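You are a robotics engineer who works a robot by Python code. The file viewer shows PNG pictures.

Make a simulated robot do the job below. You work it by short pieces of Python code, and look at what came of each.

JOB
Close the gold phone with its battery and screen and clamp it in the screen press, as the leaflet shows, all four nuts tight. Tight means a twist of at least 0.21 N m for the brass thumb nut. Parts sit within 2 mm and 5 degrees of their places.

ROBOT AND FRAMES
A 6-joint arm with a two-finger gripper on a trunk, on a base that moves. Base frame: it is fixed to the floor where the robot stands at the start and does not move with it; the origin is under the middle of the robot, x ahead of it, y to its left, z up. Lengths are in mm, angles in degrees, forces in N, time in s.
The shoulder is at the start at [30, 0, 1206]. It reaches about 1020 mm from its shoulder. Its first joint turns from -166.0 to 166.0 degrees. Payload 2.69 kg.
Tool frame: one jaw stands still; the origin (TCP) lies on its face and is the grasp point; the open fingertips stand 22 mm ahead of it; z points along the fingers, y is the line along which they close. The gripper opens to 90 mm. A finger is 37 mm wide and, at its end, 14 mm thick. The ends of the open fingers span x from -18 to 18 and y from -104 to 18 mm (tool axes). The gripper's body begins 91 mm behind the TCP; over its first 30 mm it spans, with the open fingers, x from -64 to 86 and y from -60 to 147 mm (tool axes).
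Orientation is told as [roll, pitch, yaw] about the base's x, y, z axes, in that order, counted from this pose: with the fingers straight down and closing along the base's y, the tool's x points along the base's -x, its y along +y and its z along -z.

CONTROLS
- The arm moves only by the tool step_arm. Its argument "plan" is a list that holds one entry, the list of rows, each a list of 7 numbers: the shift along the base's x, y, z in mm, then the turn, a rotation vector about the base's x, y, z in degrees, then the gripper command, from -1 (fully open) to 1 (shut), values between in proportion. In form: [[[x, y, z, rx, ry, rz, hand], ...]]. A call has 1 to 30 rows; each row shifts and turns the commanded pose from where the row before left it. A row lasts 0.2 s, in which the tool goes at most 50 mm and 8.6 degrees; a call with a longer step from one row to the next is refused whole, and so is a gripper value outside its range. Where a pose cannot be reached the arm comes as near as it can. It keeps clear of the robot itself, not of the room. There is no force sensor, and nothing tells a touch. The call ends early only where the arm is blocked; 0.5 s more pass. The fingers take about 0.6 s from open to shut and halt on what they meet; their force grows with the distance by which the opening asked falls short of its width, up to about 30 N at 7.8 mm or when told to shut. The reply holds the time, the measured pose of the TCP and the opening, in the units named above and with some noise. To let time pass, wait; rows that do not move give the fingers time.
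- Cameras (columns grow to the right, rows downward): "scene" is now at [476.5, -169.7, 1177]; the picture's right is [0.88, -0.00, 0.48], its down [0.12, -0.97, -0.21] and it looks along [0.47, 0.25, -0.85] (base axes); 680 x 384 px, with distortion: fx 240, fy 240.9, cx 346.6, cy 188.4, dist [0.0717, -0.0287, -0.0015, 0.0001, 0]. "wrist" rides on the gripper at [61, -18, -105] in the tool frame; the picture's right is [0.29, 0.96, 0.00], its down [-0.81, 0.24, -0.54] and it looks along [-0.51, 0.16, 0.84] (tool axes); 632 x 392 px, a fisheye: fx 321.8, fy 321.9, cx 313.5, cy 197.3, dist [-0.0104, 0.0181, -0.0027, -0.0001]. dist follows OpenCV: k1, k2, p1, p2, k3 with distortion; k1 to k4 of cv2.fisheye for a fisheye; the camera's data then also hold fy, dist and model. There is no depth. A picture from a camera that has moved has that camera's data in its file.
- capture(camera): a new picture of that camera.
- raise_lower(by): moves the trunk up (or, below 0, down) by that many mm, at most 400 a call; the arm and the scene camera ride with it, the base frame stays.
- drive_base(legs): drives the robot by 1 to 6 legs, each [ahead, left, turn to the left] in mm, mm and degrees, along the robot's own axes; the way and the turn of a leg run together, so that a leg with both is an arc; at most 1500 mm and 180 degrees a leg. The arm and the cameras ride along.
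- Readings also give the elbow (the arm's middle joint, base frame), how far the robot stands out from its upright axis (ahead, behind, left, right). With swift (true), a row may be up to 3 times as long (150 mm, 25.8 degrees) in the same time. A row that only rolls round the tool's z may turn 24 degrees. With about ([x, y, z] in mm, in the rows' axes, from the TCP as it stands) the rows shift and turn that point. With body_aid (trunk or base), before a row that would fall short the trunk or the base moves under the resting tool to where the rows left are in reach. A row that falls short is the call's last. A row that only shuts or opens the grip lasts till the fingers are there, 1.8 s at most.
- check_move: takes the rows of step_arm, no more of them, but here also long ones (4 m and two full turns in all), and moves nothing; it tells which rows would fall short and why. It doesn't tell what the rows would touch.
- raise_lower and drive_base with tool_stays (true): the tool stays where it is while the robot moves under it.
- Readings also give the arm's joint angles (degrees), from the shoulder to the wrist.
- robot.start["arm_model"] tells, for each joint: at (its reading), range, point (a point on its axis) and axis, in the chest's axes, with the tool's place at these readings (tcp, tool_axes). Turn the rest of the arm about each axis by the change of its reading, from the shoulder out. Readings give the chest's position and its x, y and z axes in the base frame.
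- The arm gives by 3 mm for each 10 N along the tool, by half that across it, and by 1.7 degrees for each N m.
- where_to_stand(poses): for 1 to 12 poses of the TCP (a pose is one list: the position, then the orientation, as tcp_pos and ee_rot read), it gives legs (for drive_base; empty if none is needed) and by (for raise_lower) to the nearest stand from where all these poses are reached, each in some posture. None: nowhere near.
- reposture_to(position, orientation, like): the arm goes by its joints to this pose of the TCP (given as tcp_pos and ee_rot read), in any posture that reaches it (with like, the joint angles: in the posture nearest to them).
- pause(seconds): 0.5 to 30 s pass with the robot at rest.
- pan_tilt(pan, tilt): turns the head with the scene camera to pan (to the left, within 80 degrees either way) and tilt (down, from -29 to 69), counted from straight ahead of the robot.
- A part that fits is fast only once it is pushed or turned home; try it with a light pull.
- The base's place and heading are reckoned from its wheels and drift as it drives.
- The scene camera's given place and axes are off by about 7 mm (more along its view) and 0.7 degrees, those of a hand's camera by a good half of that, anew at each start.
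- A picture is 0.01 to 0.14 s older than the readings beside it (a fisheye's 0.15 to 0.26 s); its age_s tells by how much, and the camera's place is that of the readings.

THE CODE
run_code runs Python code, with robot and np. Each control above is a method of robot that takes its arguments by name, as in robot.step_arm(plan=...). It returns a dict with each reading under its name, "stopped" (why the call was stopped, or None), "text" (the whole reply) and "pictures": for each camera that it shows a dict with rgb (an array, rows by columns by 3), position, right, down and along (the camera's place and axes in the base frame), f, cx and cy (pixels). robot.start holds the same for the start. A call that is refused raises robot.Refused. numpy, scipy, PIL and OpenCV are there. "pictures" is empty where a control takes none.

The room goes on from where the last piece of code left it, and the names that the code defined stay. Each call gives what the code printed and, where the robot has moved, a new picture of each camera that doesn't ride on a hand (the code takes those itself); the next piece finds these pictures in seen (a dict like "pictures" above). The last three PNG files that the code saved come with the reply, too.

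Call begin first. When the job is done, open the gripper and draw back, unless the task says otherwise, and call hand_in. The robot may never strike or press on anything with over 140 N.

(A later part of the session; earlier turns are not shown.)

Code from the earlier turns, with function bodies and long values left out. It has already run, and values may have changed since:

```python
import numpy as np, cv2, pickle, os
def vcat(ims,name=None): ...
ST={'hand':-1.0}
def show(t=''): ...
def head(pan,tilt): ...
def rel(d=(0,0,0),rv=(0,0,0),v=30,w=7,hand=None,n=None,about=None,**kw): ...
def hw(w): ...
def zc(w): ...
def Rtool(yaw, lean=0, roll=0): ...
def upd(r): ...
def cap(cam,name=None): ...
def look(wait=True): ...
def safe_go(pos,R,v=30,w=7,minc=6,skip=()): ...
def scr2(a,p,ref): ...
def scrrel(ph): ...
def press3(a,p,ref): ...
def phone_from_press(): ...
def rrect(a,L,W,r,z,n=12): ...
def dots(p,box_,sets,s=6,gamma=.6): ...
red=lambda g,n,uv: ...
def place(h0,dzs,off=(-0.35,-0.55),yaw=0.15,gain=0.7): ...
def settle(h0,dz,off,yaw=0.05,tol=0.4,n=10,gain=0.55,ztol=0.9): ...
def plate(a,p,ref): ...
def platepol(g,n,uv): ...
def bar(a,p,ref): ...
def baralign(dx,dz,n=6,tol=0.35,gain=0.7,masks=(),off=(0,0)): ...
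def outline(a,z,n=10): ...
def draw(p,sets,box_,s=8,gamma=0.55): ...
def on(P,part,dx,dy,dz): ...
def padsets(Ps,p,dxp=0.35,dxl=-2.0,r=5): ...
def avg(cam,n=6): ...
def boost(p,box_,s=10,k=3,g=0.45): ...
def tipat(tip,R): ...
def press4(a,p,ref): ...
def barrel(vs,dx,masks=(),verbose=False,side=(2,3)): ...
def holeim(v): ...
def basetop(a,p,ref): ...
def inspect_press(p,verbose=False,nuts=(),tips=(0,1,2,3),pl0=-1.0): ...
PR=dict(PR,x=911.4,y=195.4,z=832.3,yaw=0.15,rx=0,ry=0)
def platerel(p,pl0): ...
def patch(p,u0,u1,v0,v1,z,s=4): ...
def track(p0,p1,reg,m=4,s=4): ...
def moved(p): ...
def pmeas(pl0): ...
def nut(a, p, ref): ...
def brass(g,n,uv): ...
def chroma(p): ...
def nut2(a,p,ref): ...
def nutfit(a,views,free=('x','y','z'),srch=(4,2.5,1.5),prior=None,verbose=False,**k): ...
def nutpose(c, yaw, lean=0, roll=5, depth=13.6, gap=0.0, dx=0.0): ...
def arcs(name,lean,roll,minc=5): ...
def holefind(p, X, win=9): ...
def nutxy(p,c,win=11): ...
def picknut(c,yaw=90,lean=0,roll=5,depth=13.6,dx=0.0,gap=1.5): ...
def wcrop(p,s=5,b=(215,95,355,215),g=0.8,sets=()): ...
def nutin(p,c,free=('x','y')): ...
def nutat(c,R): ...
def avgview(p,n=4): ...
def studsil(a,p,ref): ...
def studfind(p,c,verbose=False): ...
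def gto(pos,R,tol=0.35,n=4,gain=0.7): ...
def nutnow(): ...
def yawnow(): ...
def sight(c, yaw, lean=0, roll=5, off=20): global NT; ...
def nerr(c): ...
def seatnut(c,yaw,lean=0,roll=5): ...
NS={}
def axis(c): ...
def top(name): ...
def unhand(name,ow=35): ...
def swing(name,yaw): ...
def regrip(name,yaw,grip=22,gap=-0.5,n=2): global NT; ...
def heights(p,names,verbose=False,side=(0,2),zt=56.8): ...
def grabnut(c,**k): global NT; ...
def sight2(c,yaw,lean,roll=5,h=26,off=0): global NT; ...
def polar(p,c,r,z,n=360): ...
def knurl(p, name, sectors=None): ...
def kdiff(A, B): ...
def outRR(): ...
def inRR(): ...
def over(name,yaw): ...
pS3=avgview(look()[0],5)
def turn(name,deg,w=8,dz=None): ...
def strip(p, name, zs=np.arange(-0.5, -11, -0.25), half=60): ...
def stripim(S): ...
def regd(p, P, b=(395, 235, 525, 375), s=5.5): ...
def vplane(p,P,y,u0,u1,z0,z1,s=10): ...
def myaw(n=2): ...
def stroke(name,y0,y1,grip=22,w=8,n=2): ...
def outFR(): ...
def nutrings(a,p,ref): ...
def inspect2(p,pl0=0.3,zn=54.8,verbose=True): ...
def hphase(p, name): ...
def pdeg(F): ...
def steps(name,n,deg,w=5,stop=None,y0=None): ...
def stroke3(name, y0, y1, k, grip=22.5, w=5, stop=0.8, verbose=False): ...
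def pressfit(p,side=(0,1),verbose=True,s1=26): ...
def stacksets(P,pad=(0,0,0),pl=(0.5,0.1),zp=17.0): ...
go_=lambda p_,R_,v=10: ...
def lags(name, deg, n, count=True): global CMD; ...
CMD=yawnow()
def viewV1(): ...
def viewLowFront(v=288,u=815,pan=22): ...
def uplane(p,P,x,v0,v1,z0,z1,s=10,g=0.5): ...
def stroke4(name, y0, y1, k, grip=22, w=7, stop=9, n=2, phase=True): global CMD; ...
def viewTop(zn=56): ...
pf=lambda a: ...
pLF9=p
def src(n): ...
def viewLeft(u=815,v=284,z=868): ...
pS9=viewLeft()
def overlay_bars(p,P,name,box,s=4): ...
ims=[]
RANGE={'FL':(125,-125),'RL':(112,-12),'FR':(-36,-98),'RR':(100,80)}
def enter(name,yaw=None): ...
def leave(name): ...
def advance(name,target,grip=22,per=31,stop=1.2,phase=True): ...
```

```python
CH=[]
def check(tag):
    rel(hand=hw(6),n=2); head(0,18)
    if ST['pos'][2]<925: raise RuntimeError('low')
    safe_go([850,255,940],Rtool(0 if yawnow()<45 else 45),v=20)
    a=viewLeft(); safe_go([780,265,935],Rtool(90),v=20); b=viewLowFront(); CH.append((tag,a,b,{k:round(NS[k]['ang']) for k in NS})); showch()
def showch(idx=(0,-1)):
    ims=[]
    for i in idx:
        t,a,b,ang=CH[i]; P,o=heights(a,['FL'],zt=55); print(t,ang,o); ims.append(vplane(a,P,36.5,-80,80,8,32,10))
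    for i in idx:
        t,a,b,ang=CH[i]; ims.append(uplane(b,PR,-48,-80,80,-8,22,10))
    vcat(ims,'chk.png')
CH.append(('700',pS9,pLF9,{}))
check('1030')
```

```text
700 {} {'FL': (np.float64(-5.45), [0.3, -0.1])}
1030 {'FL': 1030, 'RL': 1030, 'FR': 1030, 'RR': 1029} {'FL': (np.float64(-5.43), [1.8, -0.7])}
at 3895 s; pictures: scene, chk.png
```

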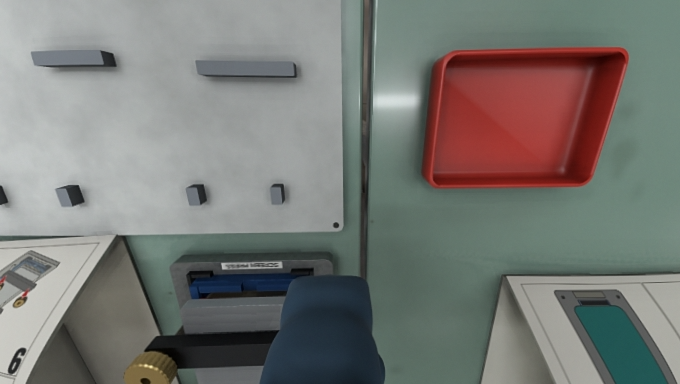

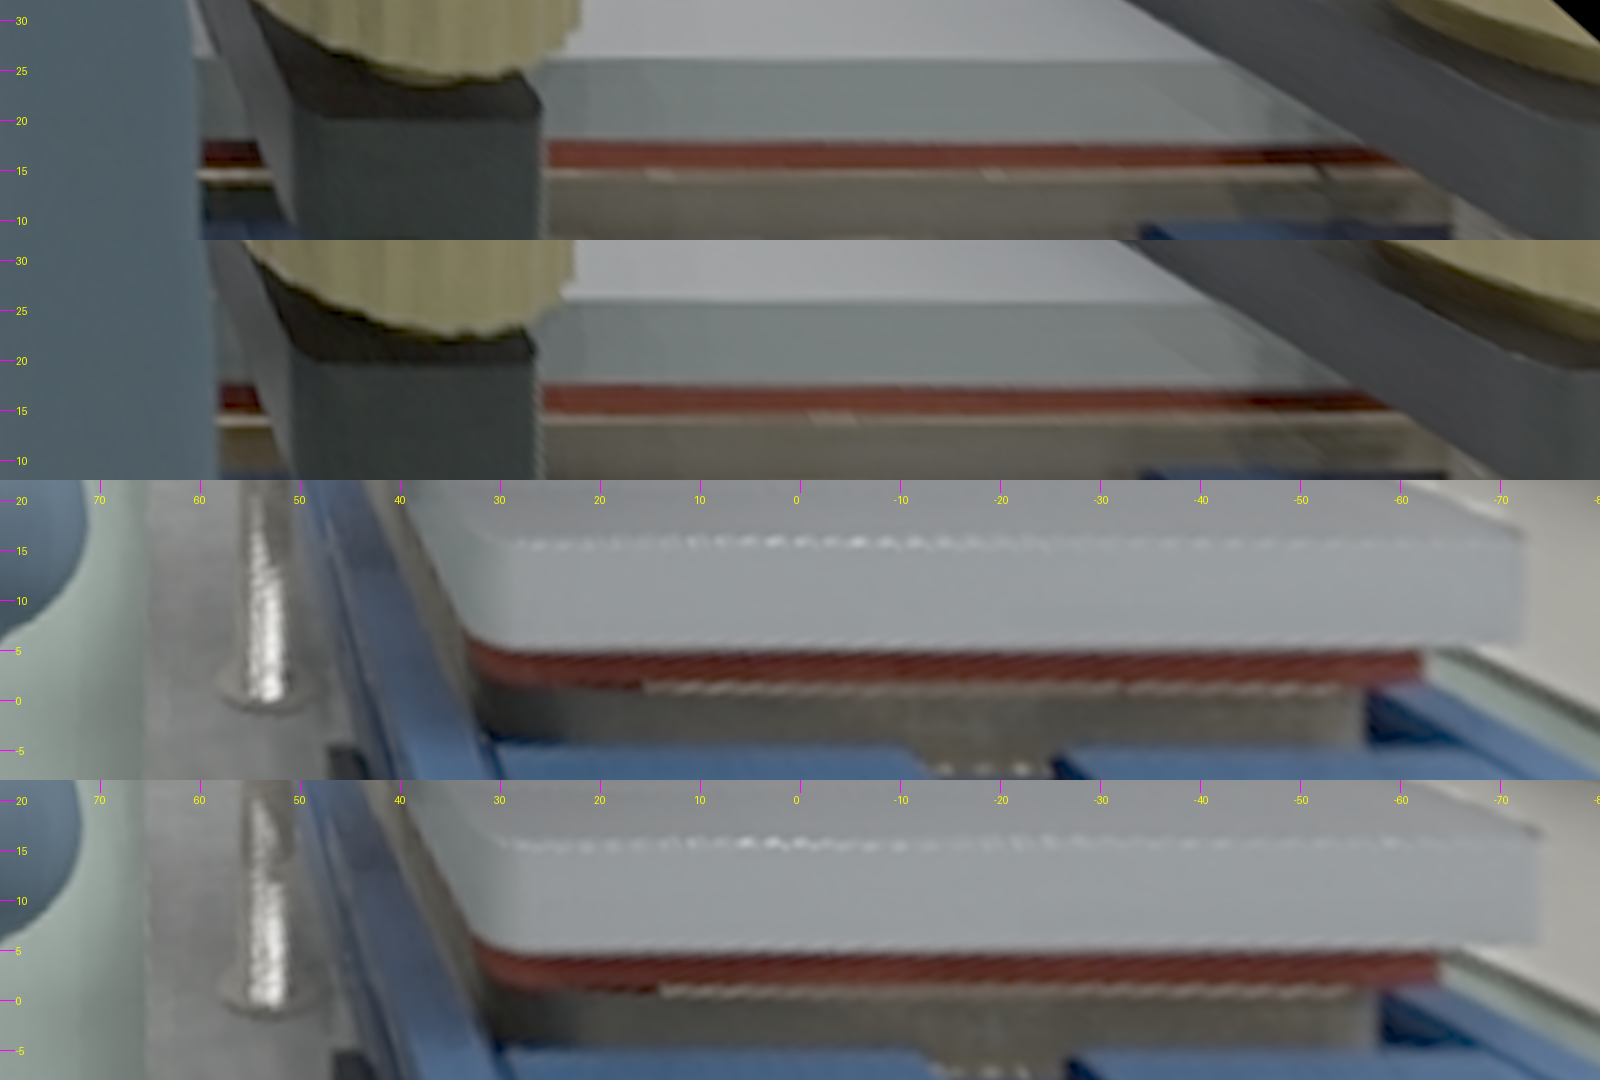

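```python
def rnd(aL,aR,grip=22,per=15,stop=1.2):
    for name,t in (('FL',aL),('RL',aL),('RR',aR),('FR',aR)):
        if t is None or t-NS[name]['ang']<=4: continue
        enter(name,30 if name=='FL' else (80 if name=='RL' else None)); advance(name,t,grip=grip,per=per if name!='RR' else 10,stop=stop); leave(name)
rnd(1120,1148); show()
```

```text
FL ang 1120 err [-0.1  0.6 -0.5] lag [-0.  -0.1  0.2 -0.1  0.2  0.  -0.2] mean -0.01 slip -0.2 w 26.8 26.8
RL ang 1119 err [-0.3  0.1 -0. ] lag [-0.2 -0.2 -0.3 -0.3 -0.3 -0.4] mean -0.28 slip 0.6 w 27.2 27.2
RR ang 1047 err [-0.3  0.7 -0.5] lag [0.  0.1] mean 0.05 slip 1.7 w 26.5 26.5
RR ang 1067 err [0.  0.1 0.5] lag [0.1 0. ] mean 0.05 slip -0.1 w 26.6 26.6
RR ang 1086 err [-0.3  0.3 -0.3] lag [ 0.  -0.1] mean -0.05 slip 0.7 w 27.1 27.1
RR ang 1101 err [-0.1  0.7  0.5] lag [-0.1  0. ] mean -0.04 slip 0.6 w 26.5 26.5
RR ang 1116 err [ 0.   0.4 -0.3] lag [0.4 0.1] mean 0.25 slip 0.5 w 27.0 27.0
RR ang 1132 err [-0.3 -0.4 -0.2] lag [-0.2  0. ] mean -0.07 slip 0.4 w 26.5 26.5
RR ang 1148 err [ 0.  -0.4  0.4] lag [0.5 0.3] mean 0.39 slip 0.4 w 27.3 27.3
FR ang 1086 err [-0.2  0.1  0.1] lag [-0.4  0.  -0.1  0.1] mean -0.08 slip 3.1 w 26.7 26.5
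FR ang 1147 err [-0.2  0.4  0.1] lag [-0.1 -0.2  0.1  0.2  0.1] mean 0.02 slip 1.0 w 26.5 26.5
 pos [898.15 236.18 939.49] rpy [ 0.4   0.2  -0.12] w 35.1 q [-16.9, 42.6, 0.0, 76.6, 0.5, 60.6, 16.7] t 4058.9
at 4059 s; pictures: scene
```

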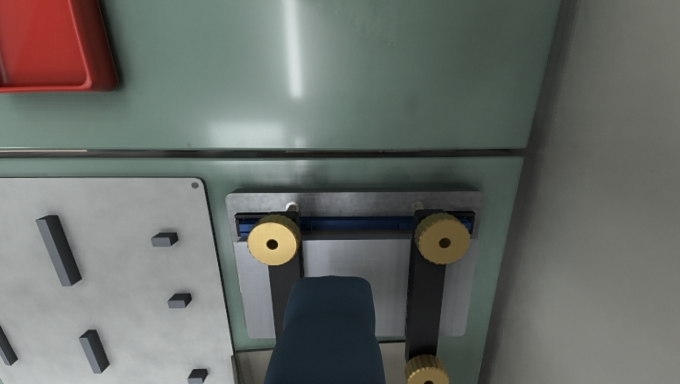

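```python
rnd(1180,1208); check('1200')
```

```text
FL ang 1175 err [ 0.1  0.4 -0.4] lag [-0.  -0.2  0.2  0.2] mean 0.05 slip 5.4 w 26.8 26.5
FL ang 1179 err [ 0.  -0.1  0.3] lag [0.3] mean 0.30 slip 1.0 w 26.4 26.4
RL ang 1178 err [-0.1 -0.  -0.5] lag [-0.3  0.  -0.4 -0.1  0.2] mean -0.11 slip 2.1 w 26.2 26.2
RR ang 1166 err [ 0.2 -0.9  0.1] lag [ 0.2 -0. ] mean 0.10 slip 1.9 w 26.4 26.4
RR ang 1179 err [-0.2 -0.3  0.1] lag [-0.2 -0.2] mean -0.19 slip 0.7 w 26.4 26.4
RR ang 1193 err [-0.1 -0.   0.4] lag [-0.1  0.1] mean 0.02 slip 0.9 w 26.5 26.5
RR ang 1208 err [-0.3  0.   0.1] lag [0.2 0.1] mean 0.12 slip -0.6 w 27.1 27.1
FR ang 1206 err [ 0.1  0.5 -0.1] lag [ 0.  -0.1 -0.1 -0.1 -0. ] mean -0.05 slip 1.9 w 26.6 26.6
700 {} {'FL': (np.float64(-5.45), [0.3, -0.1])}
1200 {'FL': 1179, 'RL': 1178, 'FR': 1206, 'RR': 1208} {'FL': (np.float64(-6.91), [0.2, -0.1])}
at 4209 s; pictures: scene, chk.png
```

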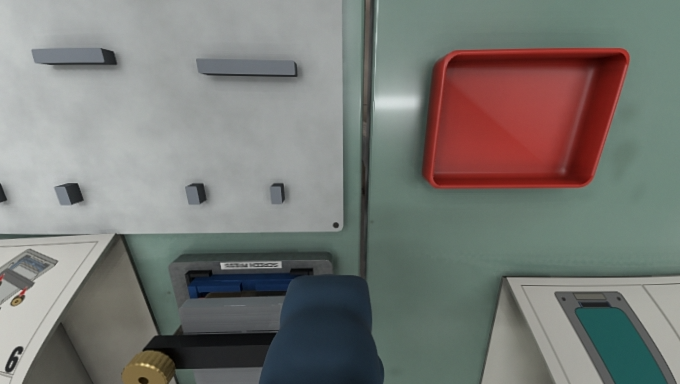

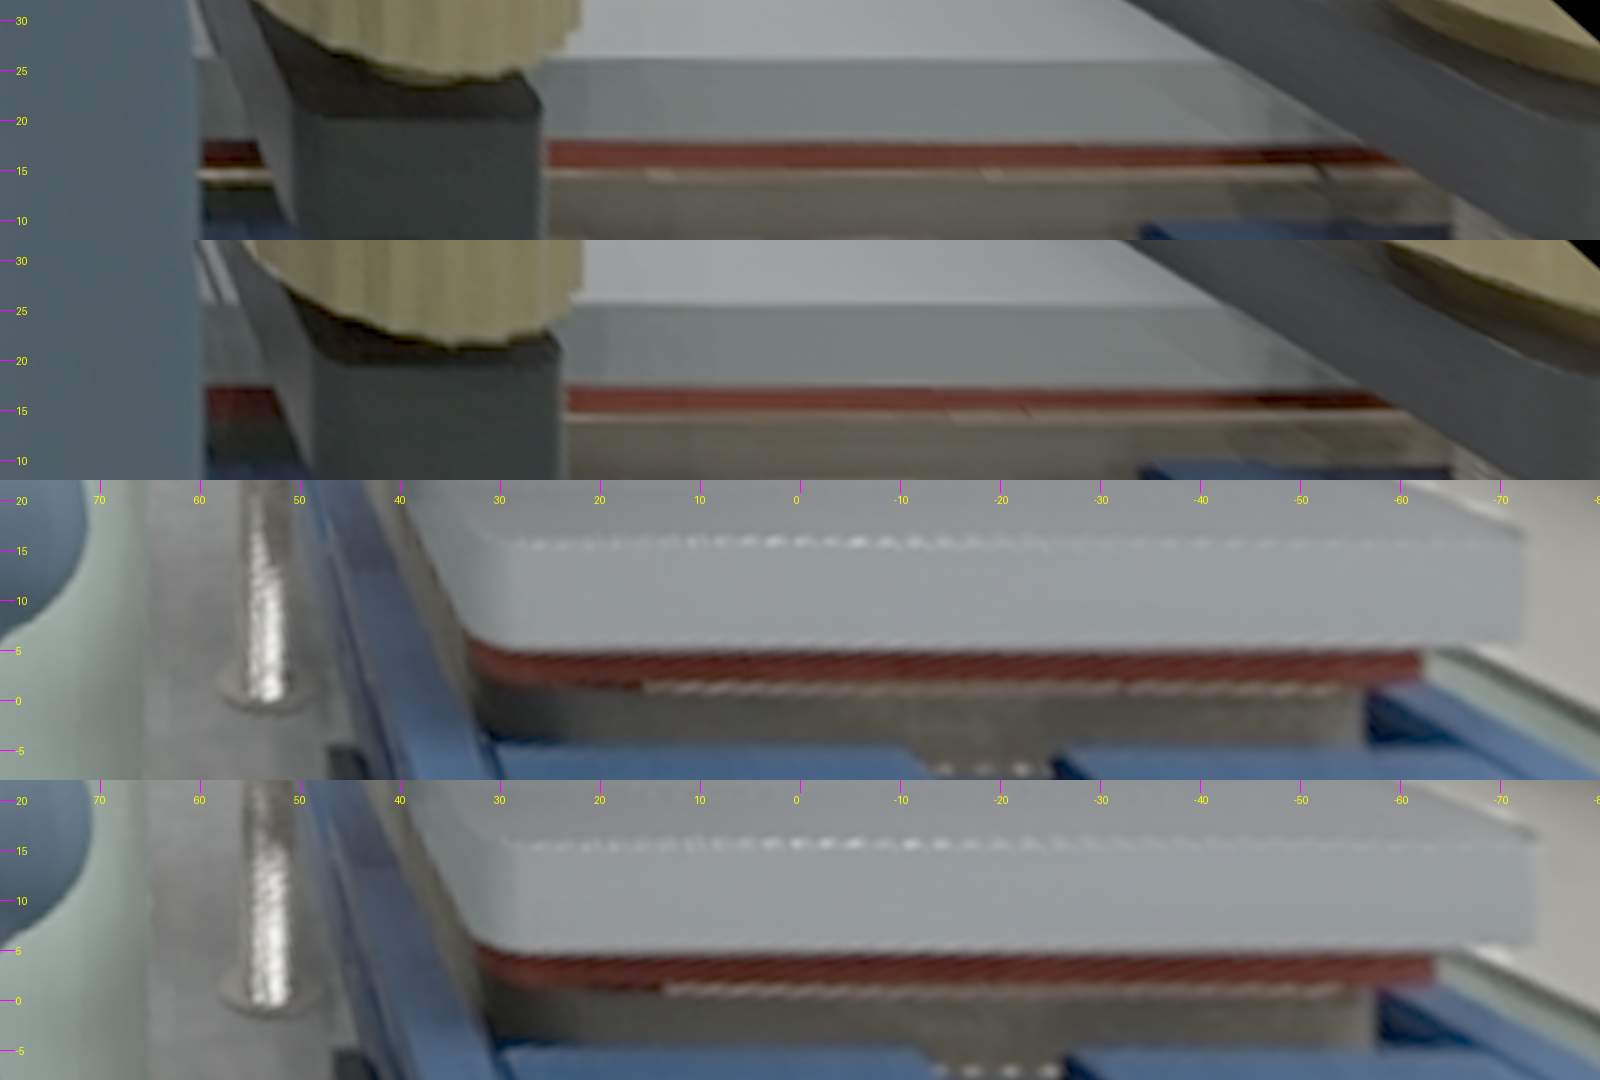

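```python
rnd(1240,1267); rnd(1300,1326); check('1310')
```

```text
FL ang 1234 err [-0.5  0.1 -0.5] lag [0.2 0.3 0.4 0.  0.4] mean 0.29 slip 5.9 w 26.7 26.4
FL ang 1238 err [-0.1 -0.   0. ] lag [0.2] mean 0.17 slip 1.7 w 26.7 26.5
RL ang 1237 err [-0.1  0.3  0.2] lag [ 0.   0.1 -0.  -0.1 -0.2] mean -0.04 slip 2.6 w 26.2 26.2
RR ang 1226 err [-0.3  0.1  0.4] lag [0.2 0.1] mean 0.15 slip 1.6 w 26.2 26.2
RR ang 1246 err [-0.4  0.3 -0.2] lag [-0.1 -0.1] mean -0.10 slip 0.3 w 26.7 26.7
RR ang 1264 err [-0.2  0.1 -0. ] lag [0.1 0.1] mean 0.10 slip 1.3 w 27.1 27.1
FR ang 1265 err [ 0.1 -0.2 -0.3] lag [-0.1  0.3 -0.1 -0.1  0.2] mean 0.03 slip 2.0 w 26.6 26.6
FL ang 1294 err [-0.5 -0.1 -0.2] lag [ 0.   0.5  0.   0.1 -0. ] mean 0.11 slip 6.1 w 26.8 26.6
FL ang 1300 err [-0.1  0.3  0.6] lag [-0.1] mean -0.13 slip 0.1 w 26.5 26.5
RL ang 1298 err [ 0.1  0.4 -0.1] lag [0.1 0.  0.4 0.4 0.1] mean 0.20 slip 2.3 w 26.4 26.4
RR ang 1284 err [-0.5  0.5 -0.2] lag [0.1 0.1] mean 0.10 slip 0.5 w 26.4 26.4
RR ang 1297 err [-0.1 -0.4  0. ] lag [-0.2 -0.1] mean -0.14 slip 1.1 w 26.8 27.1
RR ang 1311 err [0.2 0.5 0.4] lag [0.1 0.4] mean 0.23 slip 0.4 w 26.6 26.6
RR ang 1326 err [-0.5 -0.2 -0.1] lag [0. 0.] mean 0.01 slip -0.1 w 27.3 27.3
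FR ang 1324 err [ 0.1 -0.4 -0.2] lag [0.5 0.2 0.4 0.3 0.3] mean 0.32 slip 2.4 w 26.4 26.4
700 {} {'FL': (np.float64(-5.45), [0.3, -0.1])}
1310 {'FL': 1300, 'RL': 1298, 'FR': 1324, 'RR': 1326} {'FL': (np.float64(-7.17), [0.5, -0.2])}
at 4472 s; pictures: scene, chk.png
```

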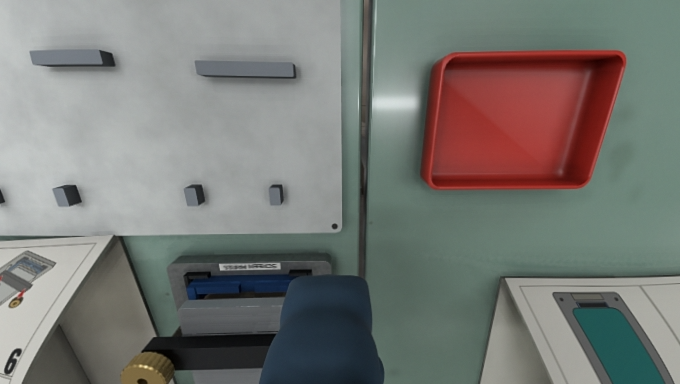

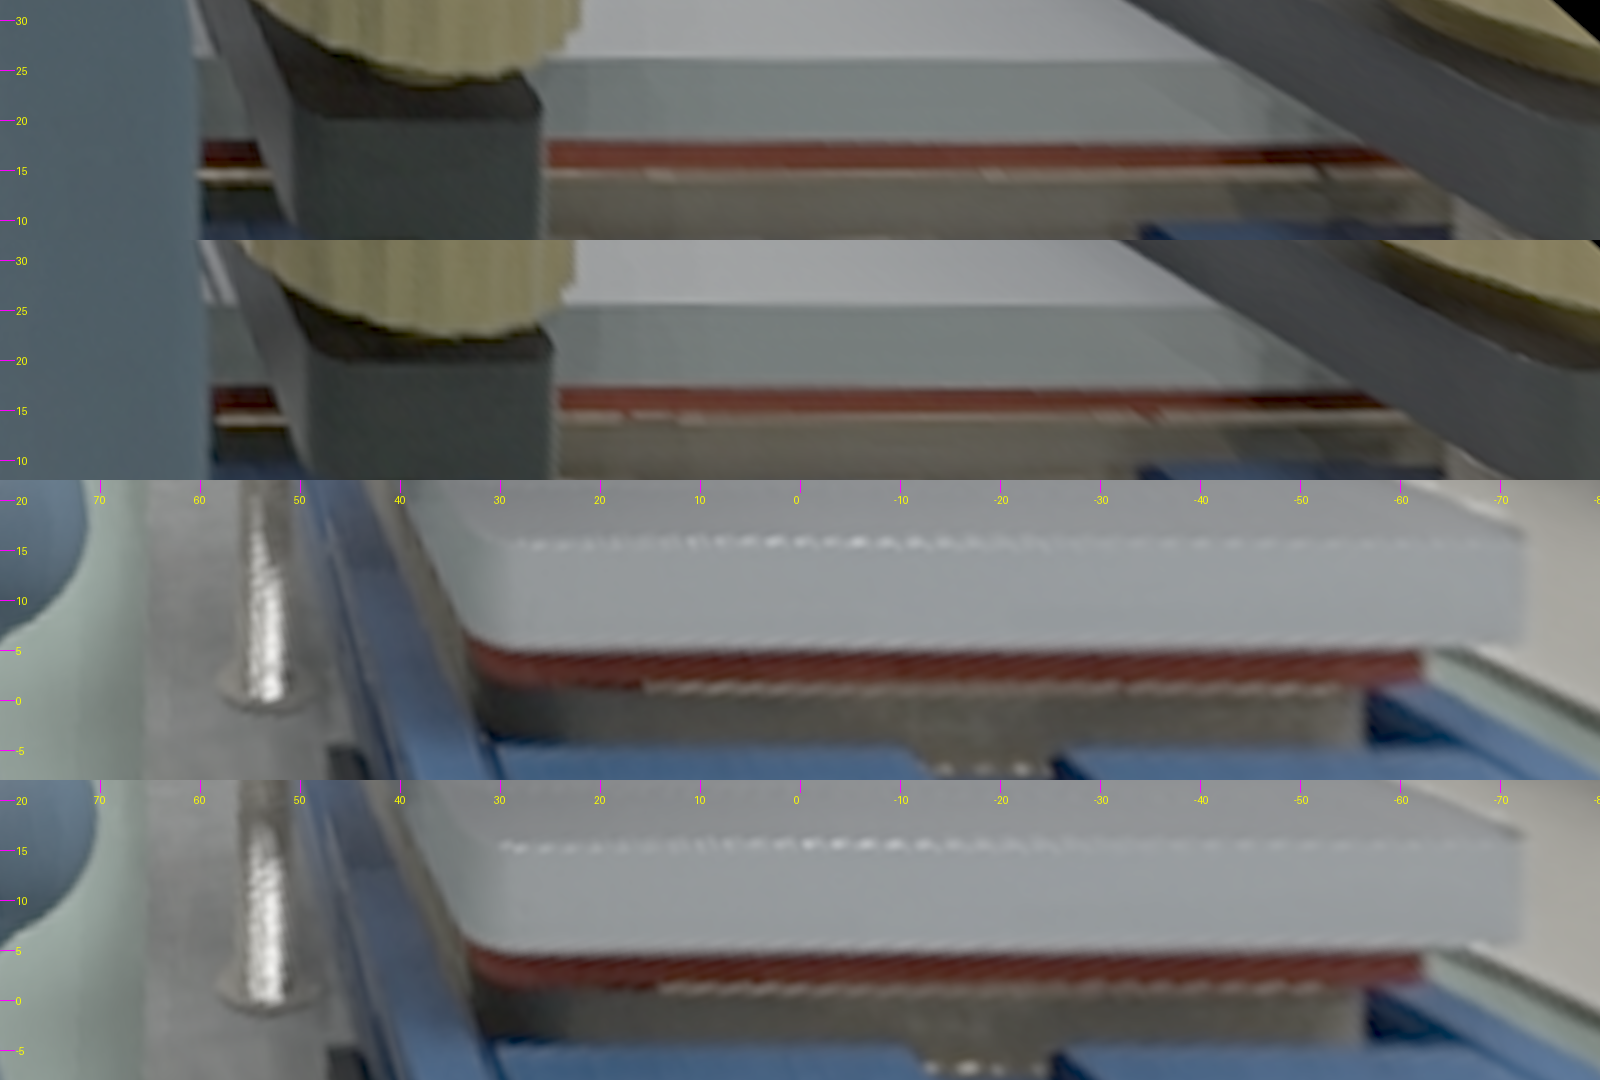

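```python
rnd(1358,1384,grip=20.5); rnd(1416,1442,grip=20); check('1430')
```

```text
FL ang 1353 err [-0.4 -0.  -0.1] lag [ 0.1 -0.1  0.1  0.4] mean 0.13 slip 5.3 w 26.8 26.4
FL ang 1358 err [ 0.5  0.4 -0.5] lag [0.] mean 0.02 slip 0.5 w 26.1 26.1
RL ang 1356 err [-0.2  0.3  0.1] lag [ 0.3  0.2  0.  -0.   0.1] mean 0.12 slip 1.9 w 26.1 26.1
RR ang 1344 err [-0.   0.1  0.4] lag [0.4 0.5] mean 0.45 slip 1.0 w 26.5 26.5
RR ang 1364 err [-0.3  0.1  0.1] lag [-0.1 -0.2] mean -0.12 slip 0.3 w 26.8 26.8
RR ang 1382 err [-0.3 -0.4 -0.1] lag [0.1 0. ] mean 0.05 slip 1.5 w 26.8 26.8
FR ang 1382 err [ 0.4 -0.1 -0.2] lag [0.2 0.5 0.5 0.6 0.5] mean 0.46 slip 1.7 w 26.5 26.5
FL ang 1413 err [-0.6  0.  -0.2] lag [0.1 0.  0.3 0.2] mean 0.16 slip 3.5 w 26.2 26.2
RL ang 1414 err [-0.1  0.5  0.3] lag [0.4 0.4 0.3 0.5] mean 0.40 slip 2.1 w 26.3 26.3
RR ang 1402 err [-0.3  0.1  0.3] lag [-0.2 -0.2] mean -0.18 slip 0.7 w 26.6 26.6
RR ang 1421 err [-0.2  0.3  0.2] lag [0.  0.1] mean 0.05 slip 0.3 w 26.7 26.7
RR ang 1439 err [-0.4  0.   0.2] lag [0.3 0.4] mean 0.35 slip 2.3 w 26.8 26.8
FR ang 1441 err [-0.6  0.3 -0.2] lag [-0.2  0.1  0.2  0.3] mean 0.09 slip 0.7 w 26.6 26.6
700 {} {'FL': (np.float64(-5.45), [0.3, -0.1])}
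1430 {'FL': 1413, 'RL': 1414, 'FR': 1441, 'RR': 1439} {'FL': (np.float64(-7.4), [0.4, -0.2])}
at 4720 s; pictures: scene, chk.png
```

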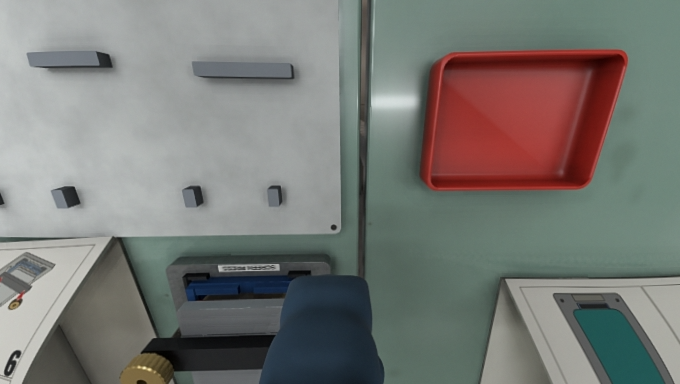

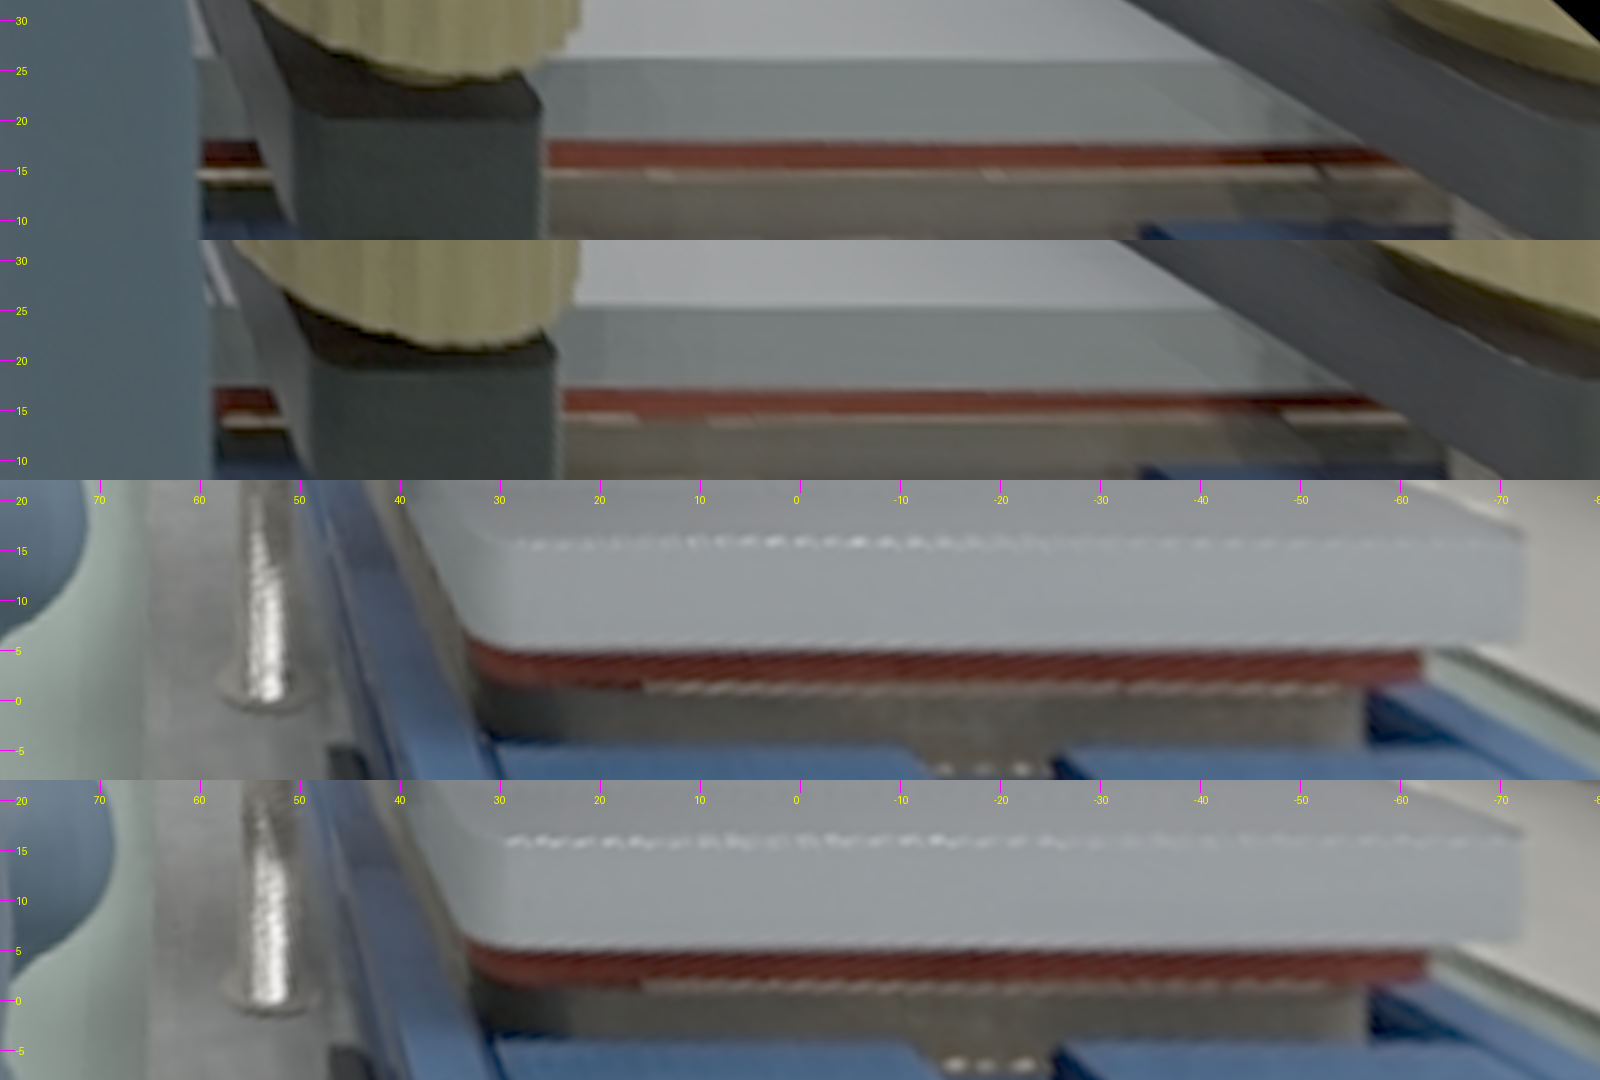

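```python
open('/workdir/runs/start0/lib15.py','w').write('''
def gauge(name,grip=18,span=None,cyc=2,st=3.1,ph=True):
    # turn forth and back in small steps; the wrist's give (1.7 deg per N m) tells the twist
    global CMD
    a,b=RANGE[name]; mid=(a+b)/2 if name!='FL' else 10; span=span or min(a-b,37.2); n=int(round(span/st)); y0=mid+n*st/2
    swing(name,y0); va,err=regrip(name,y0,grip); CMD=yawnow(); out=[]; w0=ST['w']; p0=hphase(avgview(va[1],2),name); sl=[]
    for j in range(2*cyc+1):
        L=lags(name,st if j%2==0 else -st,n); out.append(L)
        F=hphase(avgview(look()[1],2),name); sl.append(-np.degrees(np.angle((F*np.conj(p0)).sum()))/24); p0=F
    cw=np.array([L[1:] for L in out[0::2]]); cc=np.array([L[::-1][1:] for L in out[1::2]])
    cwm=np.mean([L[1:-1] for L in out[0::2]]); ccm=np.mean([L[1:-1] for L in out[1::2]]); h=cwm-ccm
    s=NS[name]; s['ang']-=sum(sl); s['z']+=sum(sl)/360
    print(name,'ang %.0f'%s['ang'],'means',np.round([L[1:-1].mean() for L in out],2),'slip',np.round(sl,1),'hyst %.2f'%h,'twist %.2f'%((h-0.25)/2/1.7),'w',w0,ST['w'])
    unhand(name); return out
''')
exec(open('/workdir/runs/start0/lib15.py').read())
enter('FL',30); G=gauge('FL',grip=19); leave('FL'); print(np.round(G,1))
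```

```text
FL ang 1450 means [ 0.27 -0.04  0.3  -0.1   0.39] slip [ 0.1 -0.1 -0.  -0.2  0.2] hyst 0.39 twist 0.04 w 25.9 25.9
[[ 0.4  0.3  0.2  0.3  0.3  0.3  0.4  0.1  0.5 -0.   0.3  0.4]
 [ 0.1 -0.2  0.2 -0.2 -0.1  0.   0.   0.1 -0.   0.1 -0.3 -0.1]
 [ 0.4  0.2  0.5  0.2  0.3  0.2  0.4  0.2  0.4  0.5  0.1  0.7]
 [-0.2 -0.2  0.1 -0.1 -0.2 -0.1  0.  -0.  -0.2 -0.1 -0.2 -0.1]
 [ 0.3  0.7  0.1  0.6  0.3  0.4  0.4  0.6  0.2  0.4  0.2  0.5]]
at 4770 s; pictures: scene
```

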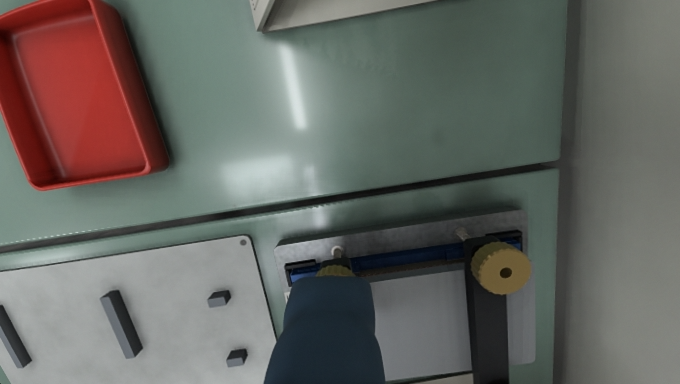

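```python
enter('RL',70); G=gauge('RL',grip=19); leave('RL')
enter('RR'); G=gauge('RR',grip=19,cyc=3); leave('RR')
enter('FR'); G=gauge('FR',grip=19); leave('FR'); print(np.round(G,1))
```

```text
RL ang 1448 means [ 0.41 -0.19  0.37 -0.08  0.51] slip [ 1.  -1.9  1.6  1.6  1.3] hyst 0.57 twist 0.09 w 26.7 25.9
RR ang 1457 means [ 0.12 -0.45  0.07 -0.4   0.12 -0.45 -0.03] slip [ 0.4 -0.8  0.7 -0.1 -0.  -0.8  0.7] hyst 0.51 twist 0.08 w 26.5 26.1
FR ang 1479 means [0.62 0.05 0.53 0.09 0.55] slip [ 2.2 -0.2 -2.6  0.5 -0.1] hyst 0.50 twist 0.07 w 26.7 26.3
[[ 0.7  0.5  0.6  0.6  0.6  0.9  0.5  0.7  0.5  0.7  0.6  0.6]
 [-0.2  0.1 -0.2  0.2 -0.1 -0.1  0.3 -0.   0.3 -0.  -0.   0.2]
 [ 0.4  0.5  0.5  0.6  0.6  0.5  0.9  0.4  0.4  0.5  0.4  0.4]
 [-0.1  0.2 -0.   0.3 -0.   0.1  0.1  0.   0.1 -0.   0.1 -0.2]
 [ 0.5  0.7  0.5  0.8  0.5  0.7  0.3  0.4  0.7  0.3  0.6  0.6]]
at 4922 s; pictures: scene
```

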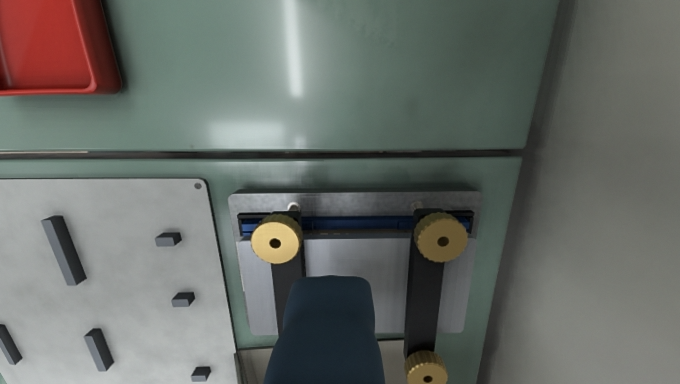

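```python
rnd(1508,1536,grip=19)
enter('FL',30); G=gauge('FL',grip=19); leave('FL')
enter('RL',70); G=gauge('RL',grip=19); leave('RL')
check('1540')
```

```text
FL ang 1502 err [-0.6 -0.1  0.1] lag [0.1 0.3 0.1 0.3] mean 0.20 slip 5.5 w 26.3 25.8
FL ang 1507 err [ 0.4  0.4 -0.4] lag [0.4] mean 0.44 slip 0.7 w 26.3 26.3
RL ang 1507 err [-0.3 -0.4 -0.5] lag [-0.1  0.2  0.3  0.1  0. ] mean 0.10 slip 1.5 w 26.8 26.8
RR ang 1477 err [-0.1  0.2  0.3] lag [0.  0.5] mean 0.25 slip 0.3 w 26.9 26.9
RR ang 1490 err [ 0.1  0.3 -0.2] lag [0.5 0.6] mean 0.53 slip 6.3 w 26.1 26.1
RR ang 1505 err [-0.3  0.5 -0.1] lag [0.  0.2] mean 0.10 slip 0.9 w 26.8 26.8
RR ang 1517 err [ 0.1 -0.5  0.1] lag [0.2 0.3] mean 0.27 slip 3.5 w 26.3 26.3
RR ang 1536 err [-0.4  0.2 -0.4] lag [0.6 0.6] mean 0.57 slip 0.0 w 26.9 26.9
FR ang 1535 err [0.1 0.1 0.5] lag [0.  0.1 0.1 0.1] mean 0.08 slip 0.9 w 26.7 26.7
FL ang 1540 means [ 0.11 -0.43  0.15 -0.4   0.17] slip [ 3.4  0.1  0.8 -0.7  0.6] hyst 0.56 twist 0.09 w 26.6 25.8
RL ang 1538 means [ 0.73 -0.13  0.65 -0.05  0.58] slip [ 6.2 -2.6  3.1 -3.1  2.3] hyst 0.74 twist 0.15 w 26.1 26.0
700 {} {'FL': (np.float64(-5.45), [0.3, -0.1])}
1540 {'FL': 1540, 'RL': 1538, 'FR': 1535, 'RR': 1536} {'FL': (np.float64(-7.66), [0.3, -0.1])}
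at 5176 s; pictures: scene, chk.png
```

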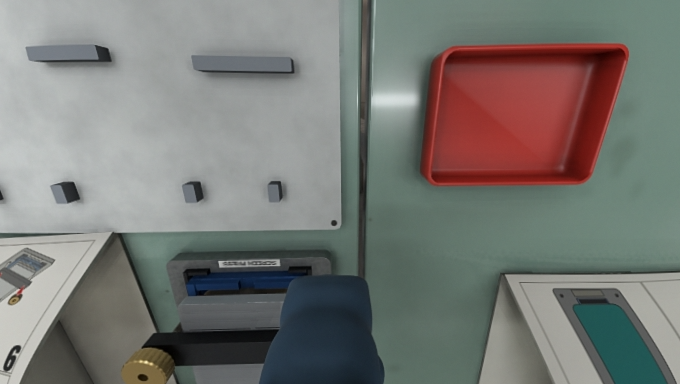

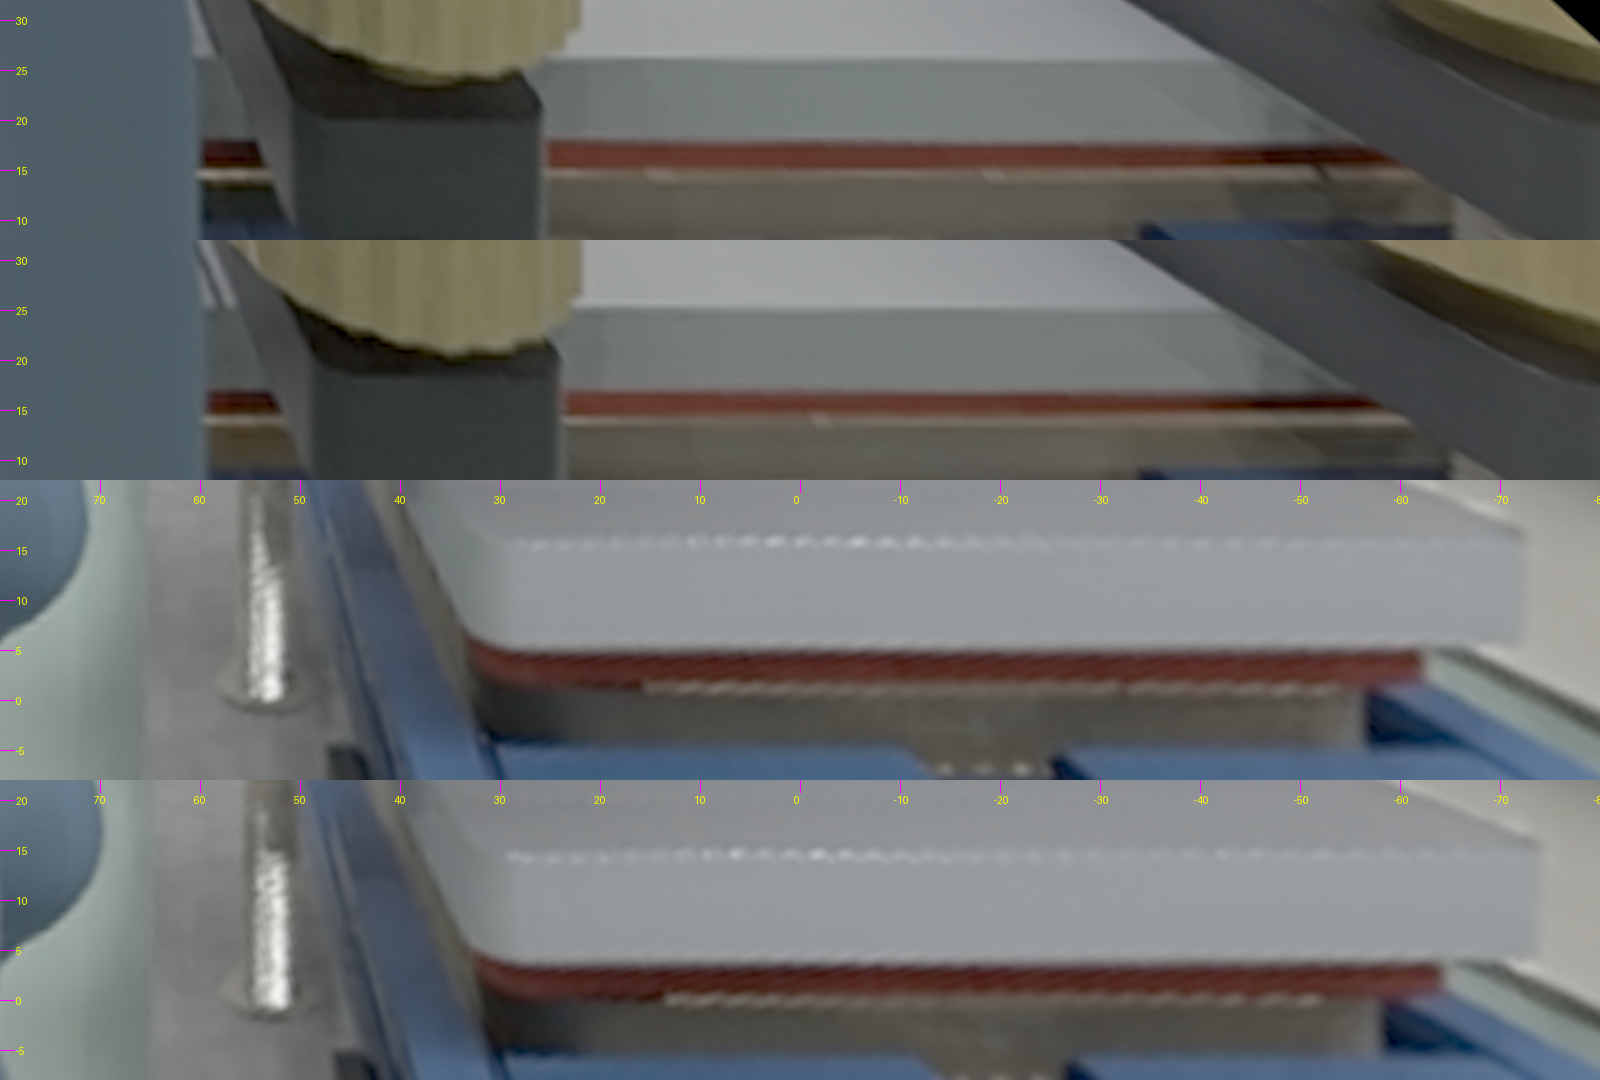

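```python
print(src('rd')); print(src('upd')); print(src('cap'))
def imrot(a,b):
    # turn of the picture b against a (degrees), from patches of the bench far from the finger
    A=cv2.GaussianBlur(a['rgb'].astype(np.float32).mean(2),(0,0),1.2); B=cv2.GaussianBlur(b['rgb'].astype(np.float32).mean(2),(0,0),1.2)
    m=np.ones(A.shape,np.uint8); m[230:,230:420]=0; m[:6]=0; m[-6:]=0; m[:,:6]=0; m[:,-6:]=0
    W=np.eye(2,3,dtype=np.float32); cc,W=cv2.findTransformECC(A,B,W,cv2.MOTION_EUCLIDEAN,(3,60,1e-6),m,1)
    return np.degrees(np.arctan2(W[1,0],W[0,0]))
enter('RL',60); swing('RL',60); va,err=regrip('RL',60,19); CMD=yawnow()
for sg in (1,1,-1,-1,1,1):
    lags('RL',sg*6,1); y1=yawnow()-CMD; t1=ST['t'] if 't' in ST else 0; a=cap('scene'); b=cap('scene'); upd(robot.pause(seconds=4)); y2=yawnow()-CMD; c=cap('scene')
    print(sg,'lag %.2f %.2f'%(y1,y2),'picture turn %.3f %.3f'%(imrot(a,b),imrot(a,c)),ST['w'])
unhand('RL'); leave('RL'); print(NS['RL'])
```

```text
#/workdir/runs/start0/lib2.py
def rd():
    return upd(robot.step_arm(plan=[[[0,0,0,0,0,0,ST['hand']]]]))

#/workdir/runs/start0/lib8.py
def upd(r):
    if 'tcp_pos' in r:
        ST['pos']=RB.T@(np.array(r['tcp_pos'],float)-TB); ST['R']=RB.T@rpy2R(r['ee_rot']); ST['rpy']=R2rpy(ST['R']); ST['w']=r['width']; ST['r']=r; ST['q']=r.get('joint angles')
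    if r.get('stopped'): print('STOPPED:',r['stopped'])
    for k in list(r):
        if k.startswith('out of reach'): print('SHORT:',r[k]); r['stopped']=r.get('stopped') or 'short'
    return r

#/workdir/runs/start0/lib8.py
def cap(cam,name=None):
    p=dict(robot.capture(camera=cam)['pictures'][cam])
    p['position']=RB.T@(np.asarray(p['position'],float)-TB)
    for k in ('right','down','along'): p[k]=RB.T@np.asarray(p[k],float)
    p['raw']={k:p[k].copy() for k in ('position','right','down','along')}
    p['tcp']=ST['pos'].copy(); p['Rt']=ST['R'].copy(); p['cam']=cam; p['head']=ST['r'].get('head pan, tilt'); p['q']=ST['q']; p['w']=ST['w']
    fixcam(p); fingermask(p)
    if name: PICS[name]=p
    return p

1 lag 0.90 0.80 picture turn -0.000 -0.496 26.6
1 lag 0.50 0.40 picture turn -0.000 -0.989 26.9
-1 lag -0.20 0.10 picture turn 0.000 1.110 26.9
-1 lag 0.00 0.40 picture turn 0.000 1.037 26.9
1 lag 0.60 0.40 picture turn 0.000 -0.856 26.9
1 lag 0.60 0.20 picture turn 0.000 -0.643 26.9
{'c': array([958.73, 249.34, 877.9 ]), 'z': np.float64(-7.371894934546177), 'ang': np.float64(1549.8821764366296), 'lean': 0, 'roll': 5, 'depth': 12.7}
at 5216 s; pictures: scene
```

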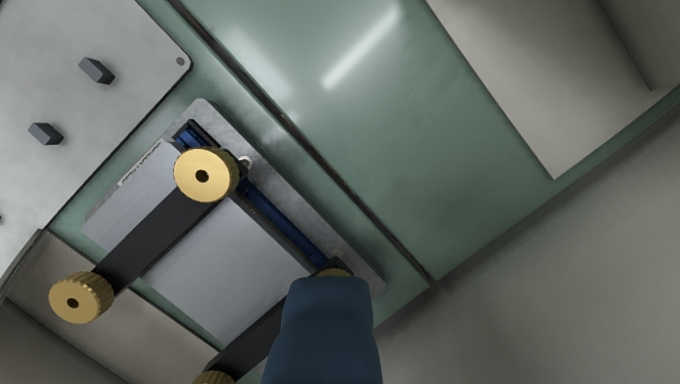

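```python
import time
print({k:v for k,v in ST['r'].items() if k not in('pictures','text')})
def tnow(): return ST['r'].get('time',ST['r'].get('t'))
def curve(deg,name=None,ps=(0.5,0.5,1,2),w=8):
    global CMD
    if name: lags(name,deg,1)
    else: rel([0,0,0],[0,0,-deg],w=w,about=[0,-10,0]); CMD-=deg
    t0=tnow(); Y=[yawnow()-CMD]; Q=[ST['q'][6]]; T=[0]; P=[cap('scene')]
    for s in ps:
        upd(robot.pause(seconds=s)); Y.append(yawnow()-CMD); Q.append(ST['q'][6]); T.append(tnow()-t0); P.append(cap('scene'))
    print(deg,'t',np.round(T,2),'lag',np.round(Y,1),'q7',Q,'pic',np.round([imrot(P[-1],q) for q in P[:-1]],3),'age',[q['age_s'] for q in P][:2])
CMD=yawnow()
for d in (6,6,-6,-6): curve(d)
```

```text
{'stopped': None, 'time_s': 5216.3, 'tcp_pos': [879.2, 440.2, 931.1], 'ee_rot': [4.7, 0.1, 59.3], 'width': 34.4, 'joint angles': [-16.4, 53.7, 0.0, 56.4, 4.1, 72.4, -33.2], 'elbow': [567.8, 262.1, 1264.4], "joints allow a turn about the tool's z of": [200.0, -140.0], 'trunk travel left (down, up)': [-125.0, 415.0], 'robot x, y, heading': [228.1, 88.9, 11.2], 'stands out': [775.0, 270.0, 318.0, 270.0], 'chest position': [233.1, 94.9, 1055.4], 'chest axes': [[0.9813, 0.1922, -0.004], [-0.1922, 0.9814, -0.0011], [0.0037, 0.0018, 1.0]], 'head pan, tilt': [0.0, 18.0]}
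Traceback (most recent call last):
  File "code254", line 13, in <module>
    for d in (6,6,-6,-6): curve(d)
                          ~~~~~^^^
  File "code254", line 10, in curve
    upd(robot.pause(seconds=s)); Y.append(yawnow()-CMD); Q.append(ST['q'][6]); T.append(tnow()-t0); P.append(cap('scene'))
                                                                                        ~~~~~~^~~
TypeError: unsupported operand type(s) for -: 'NoneType' and 'NoneType'
at 5217 s; pictures: scene
```

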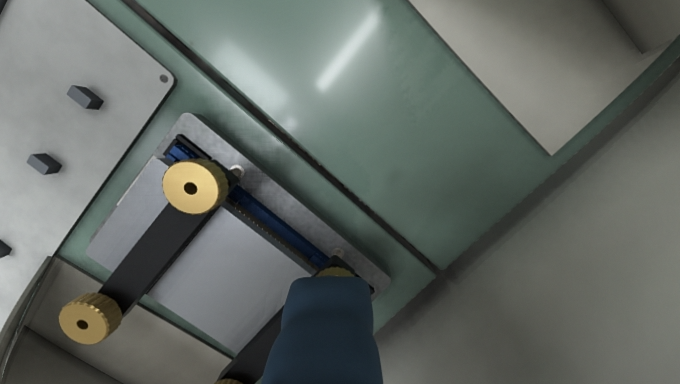

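```python
def tnow(): return ST['r']['time_s']
for d in (6,6,-6,-6,-6,6): curve(d)
```

```text
6 t [0.  0.5 1.  2.  4. ] lag [0.1 0.1 0.1 0.1 0.1] q7 [-21.7, -21.8, -21.8, -21.8, -21.8] pic [-0.1  -0.01 -0.    0.  ] age [0.128, 0.105]
6 t [0.  0.5 1.  2.  4. ] lag [-0.2 -0.1 -0.1 -0.1 -0.1] q7 [-15.5, -15.6, -15.6, -15.6, -15.6] pic [ 0.22 -0.02 -0.   -0.  ] age [0.114, 0.124]
-6 t [0.  0.5 1.  2.  4. ] lag [-0.1 -0.3 -0.3 -0.3 -0.3] q7 [-21.4, -21.4, -21.4, -21.4, -21.4] pic [ 0.05  0.   -0.   -0.  ] age [0.1, 0.11]
-6 t [0.  0.5 1.  2.  4. ] lag [0.1 0.1 0.1 0.1 0.1] q7 [-27.5, -27.4, -27.4, -27.4, -27.4] pic [-0.32  0.02  0.    0.  ] age [0.118, 0.129]
-6 t [0.  0.5 1.  2.  4. ] lag [-0.1 -0.2 -0.2 -0.2 -0.2] q7 [-33.2, -33.1, -33.1, -33.1, -33.1] pic [ 0.04  0.01 -0.   -0.  ] age [0.104, 0.114]
6 t [0.  0.5 1.  2.  4. ] lag [-0.1  0.   0.   0.   0. ] q7 [-27.3, -27.4, -27.4, -27.4, -27.4] pic [ 0.32 -0.04 -0.   -0.  ] age [0.106, 0.116]
at 5245 s; pictures: scene
```

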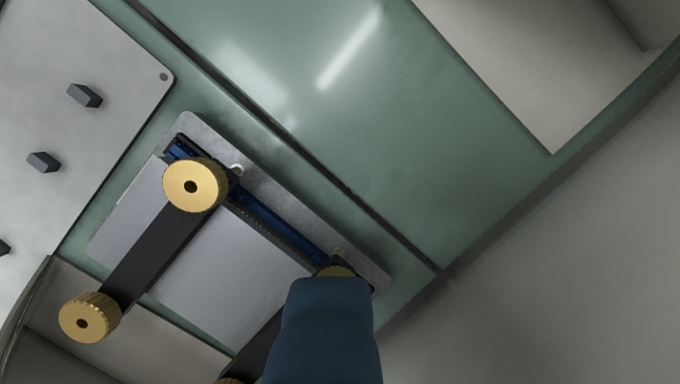

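```python
over('RL',60); swing('RL',60); va,err=regrip('RL',60,19); CMD=yawnow()
for d in (-6,-6,-3,-1.5,6,6,3,1.5): curve(d,'RL',ps=(0.5,0.5,1,2,4))
unhand('RL'); leave('RL'); print(NS['RL'])
```

```text
-6 t [0.  0.5 1.  2.  4.  8. ] lag [-0.6 -0.3 -0.3 -0.3 -0.3 -0.3] q7 [-50.8, -50.9, -50.9, -50.9, -50.9, -50.9] pic [-1.04 -0.03 -0.02 -0.03 -0.03] age [0.112, 0.122]
-6 t [0.  0.5 1.  2.  4.  8. ] lag [-0.4 -0.3 -0.2 -0.1 -0.1 -0.1] q7 [-56.5, -56.6, -56.6, -56.6, -56.6, -56.6] pic [-0.95 -0.04 -0.03 -0.02 -0.01] age [0.116, 0.126]
-3 t [0.  0.5 1.  2.  4.  8. ] lag [-0.3 -0.1 -0.1 -0.1 -0.1 -0.1] q7 [-59.5, -59.7, -59.7, -59.8, -59.8, -59.8] pic [-1.03 -0.11 -0.04 -0.02 -0.01] age [0.12, 0.13]
-1.5 t [0.  0.5 1.  2.  4.  8. ] lag [-0.9 -0.7 -0.7 -0.6 -0.6 -0.6] q7 [-60.3, -60.5, -60.5, -60.6, -60.6, -60.6] pic [-0.7  -0.06 -0.03 -0.02 -0.01] age [0.124, 0.101]
6 t [0.  0.5 1.  2.  4.  8. ] lag [ 0.  -0.3 -0.4 -0.4 -0.4 -0.4] q7 [-55.4, -55.2, -55.2, -55.2, -55.1, -55.1] pic [1.33 0.06 0.03 0.02 0.01] age [0.128, 0.105]
6 t [0.  0.5 1.  2.  4.  8. ] lag [ 0.1 -0.1 -0.1 -0.1 -0.1 -0.3] q7 [-49.8, -49.7, -49.7, -49.7, -49.7, -49.7] pic [0.69 0.06 0.02 0.01 0.01] age [0.099, 0.109]
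3 t [0.  0.5 1.  2.  4.  8. ] lag [0.5 0.4 0.4 0.4 0.4 0.3] q7 [-47.2, -47.2, -47.2, -47.2, -47.2, -47.1] pic [1.16 0.08 0.07 0.06 0.04] age [0.103, 0.113]
1.5 t [0.  0.5 1.  2.  4.  8. ] lag [0.5 0.4 0.4 0.4 0.4 0.4] q7 [-45.9, -45.9, -45.9, -45.8, -45.8, -45.7] pic [0.51 0.1  0.1  0.08 0.05] age [0.107, 0.117]
{'c': array([958.73, 249.34, 877.9 ]), 'z': np.float64(-7.371894934546177), 'ang': np.float64(1549.8821764366296), 'lean': 0, 'roll': 5, 'depth': 12.7}
at 5322 s; pictures: scene
```

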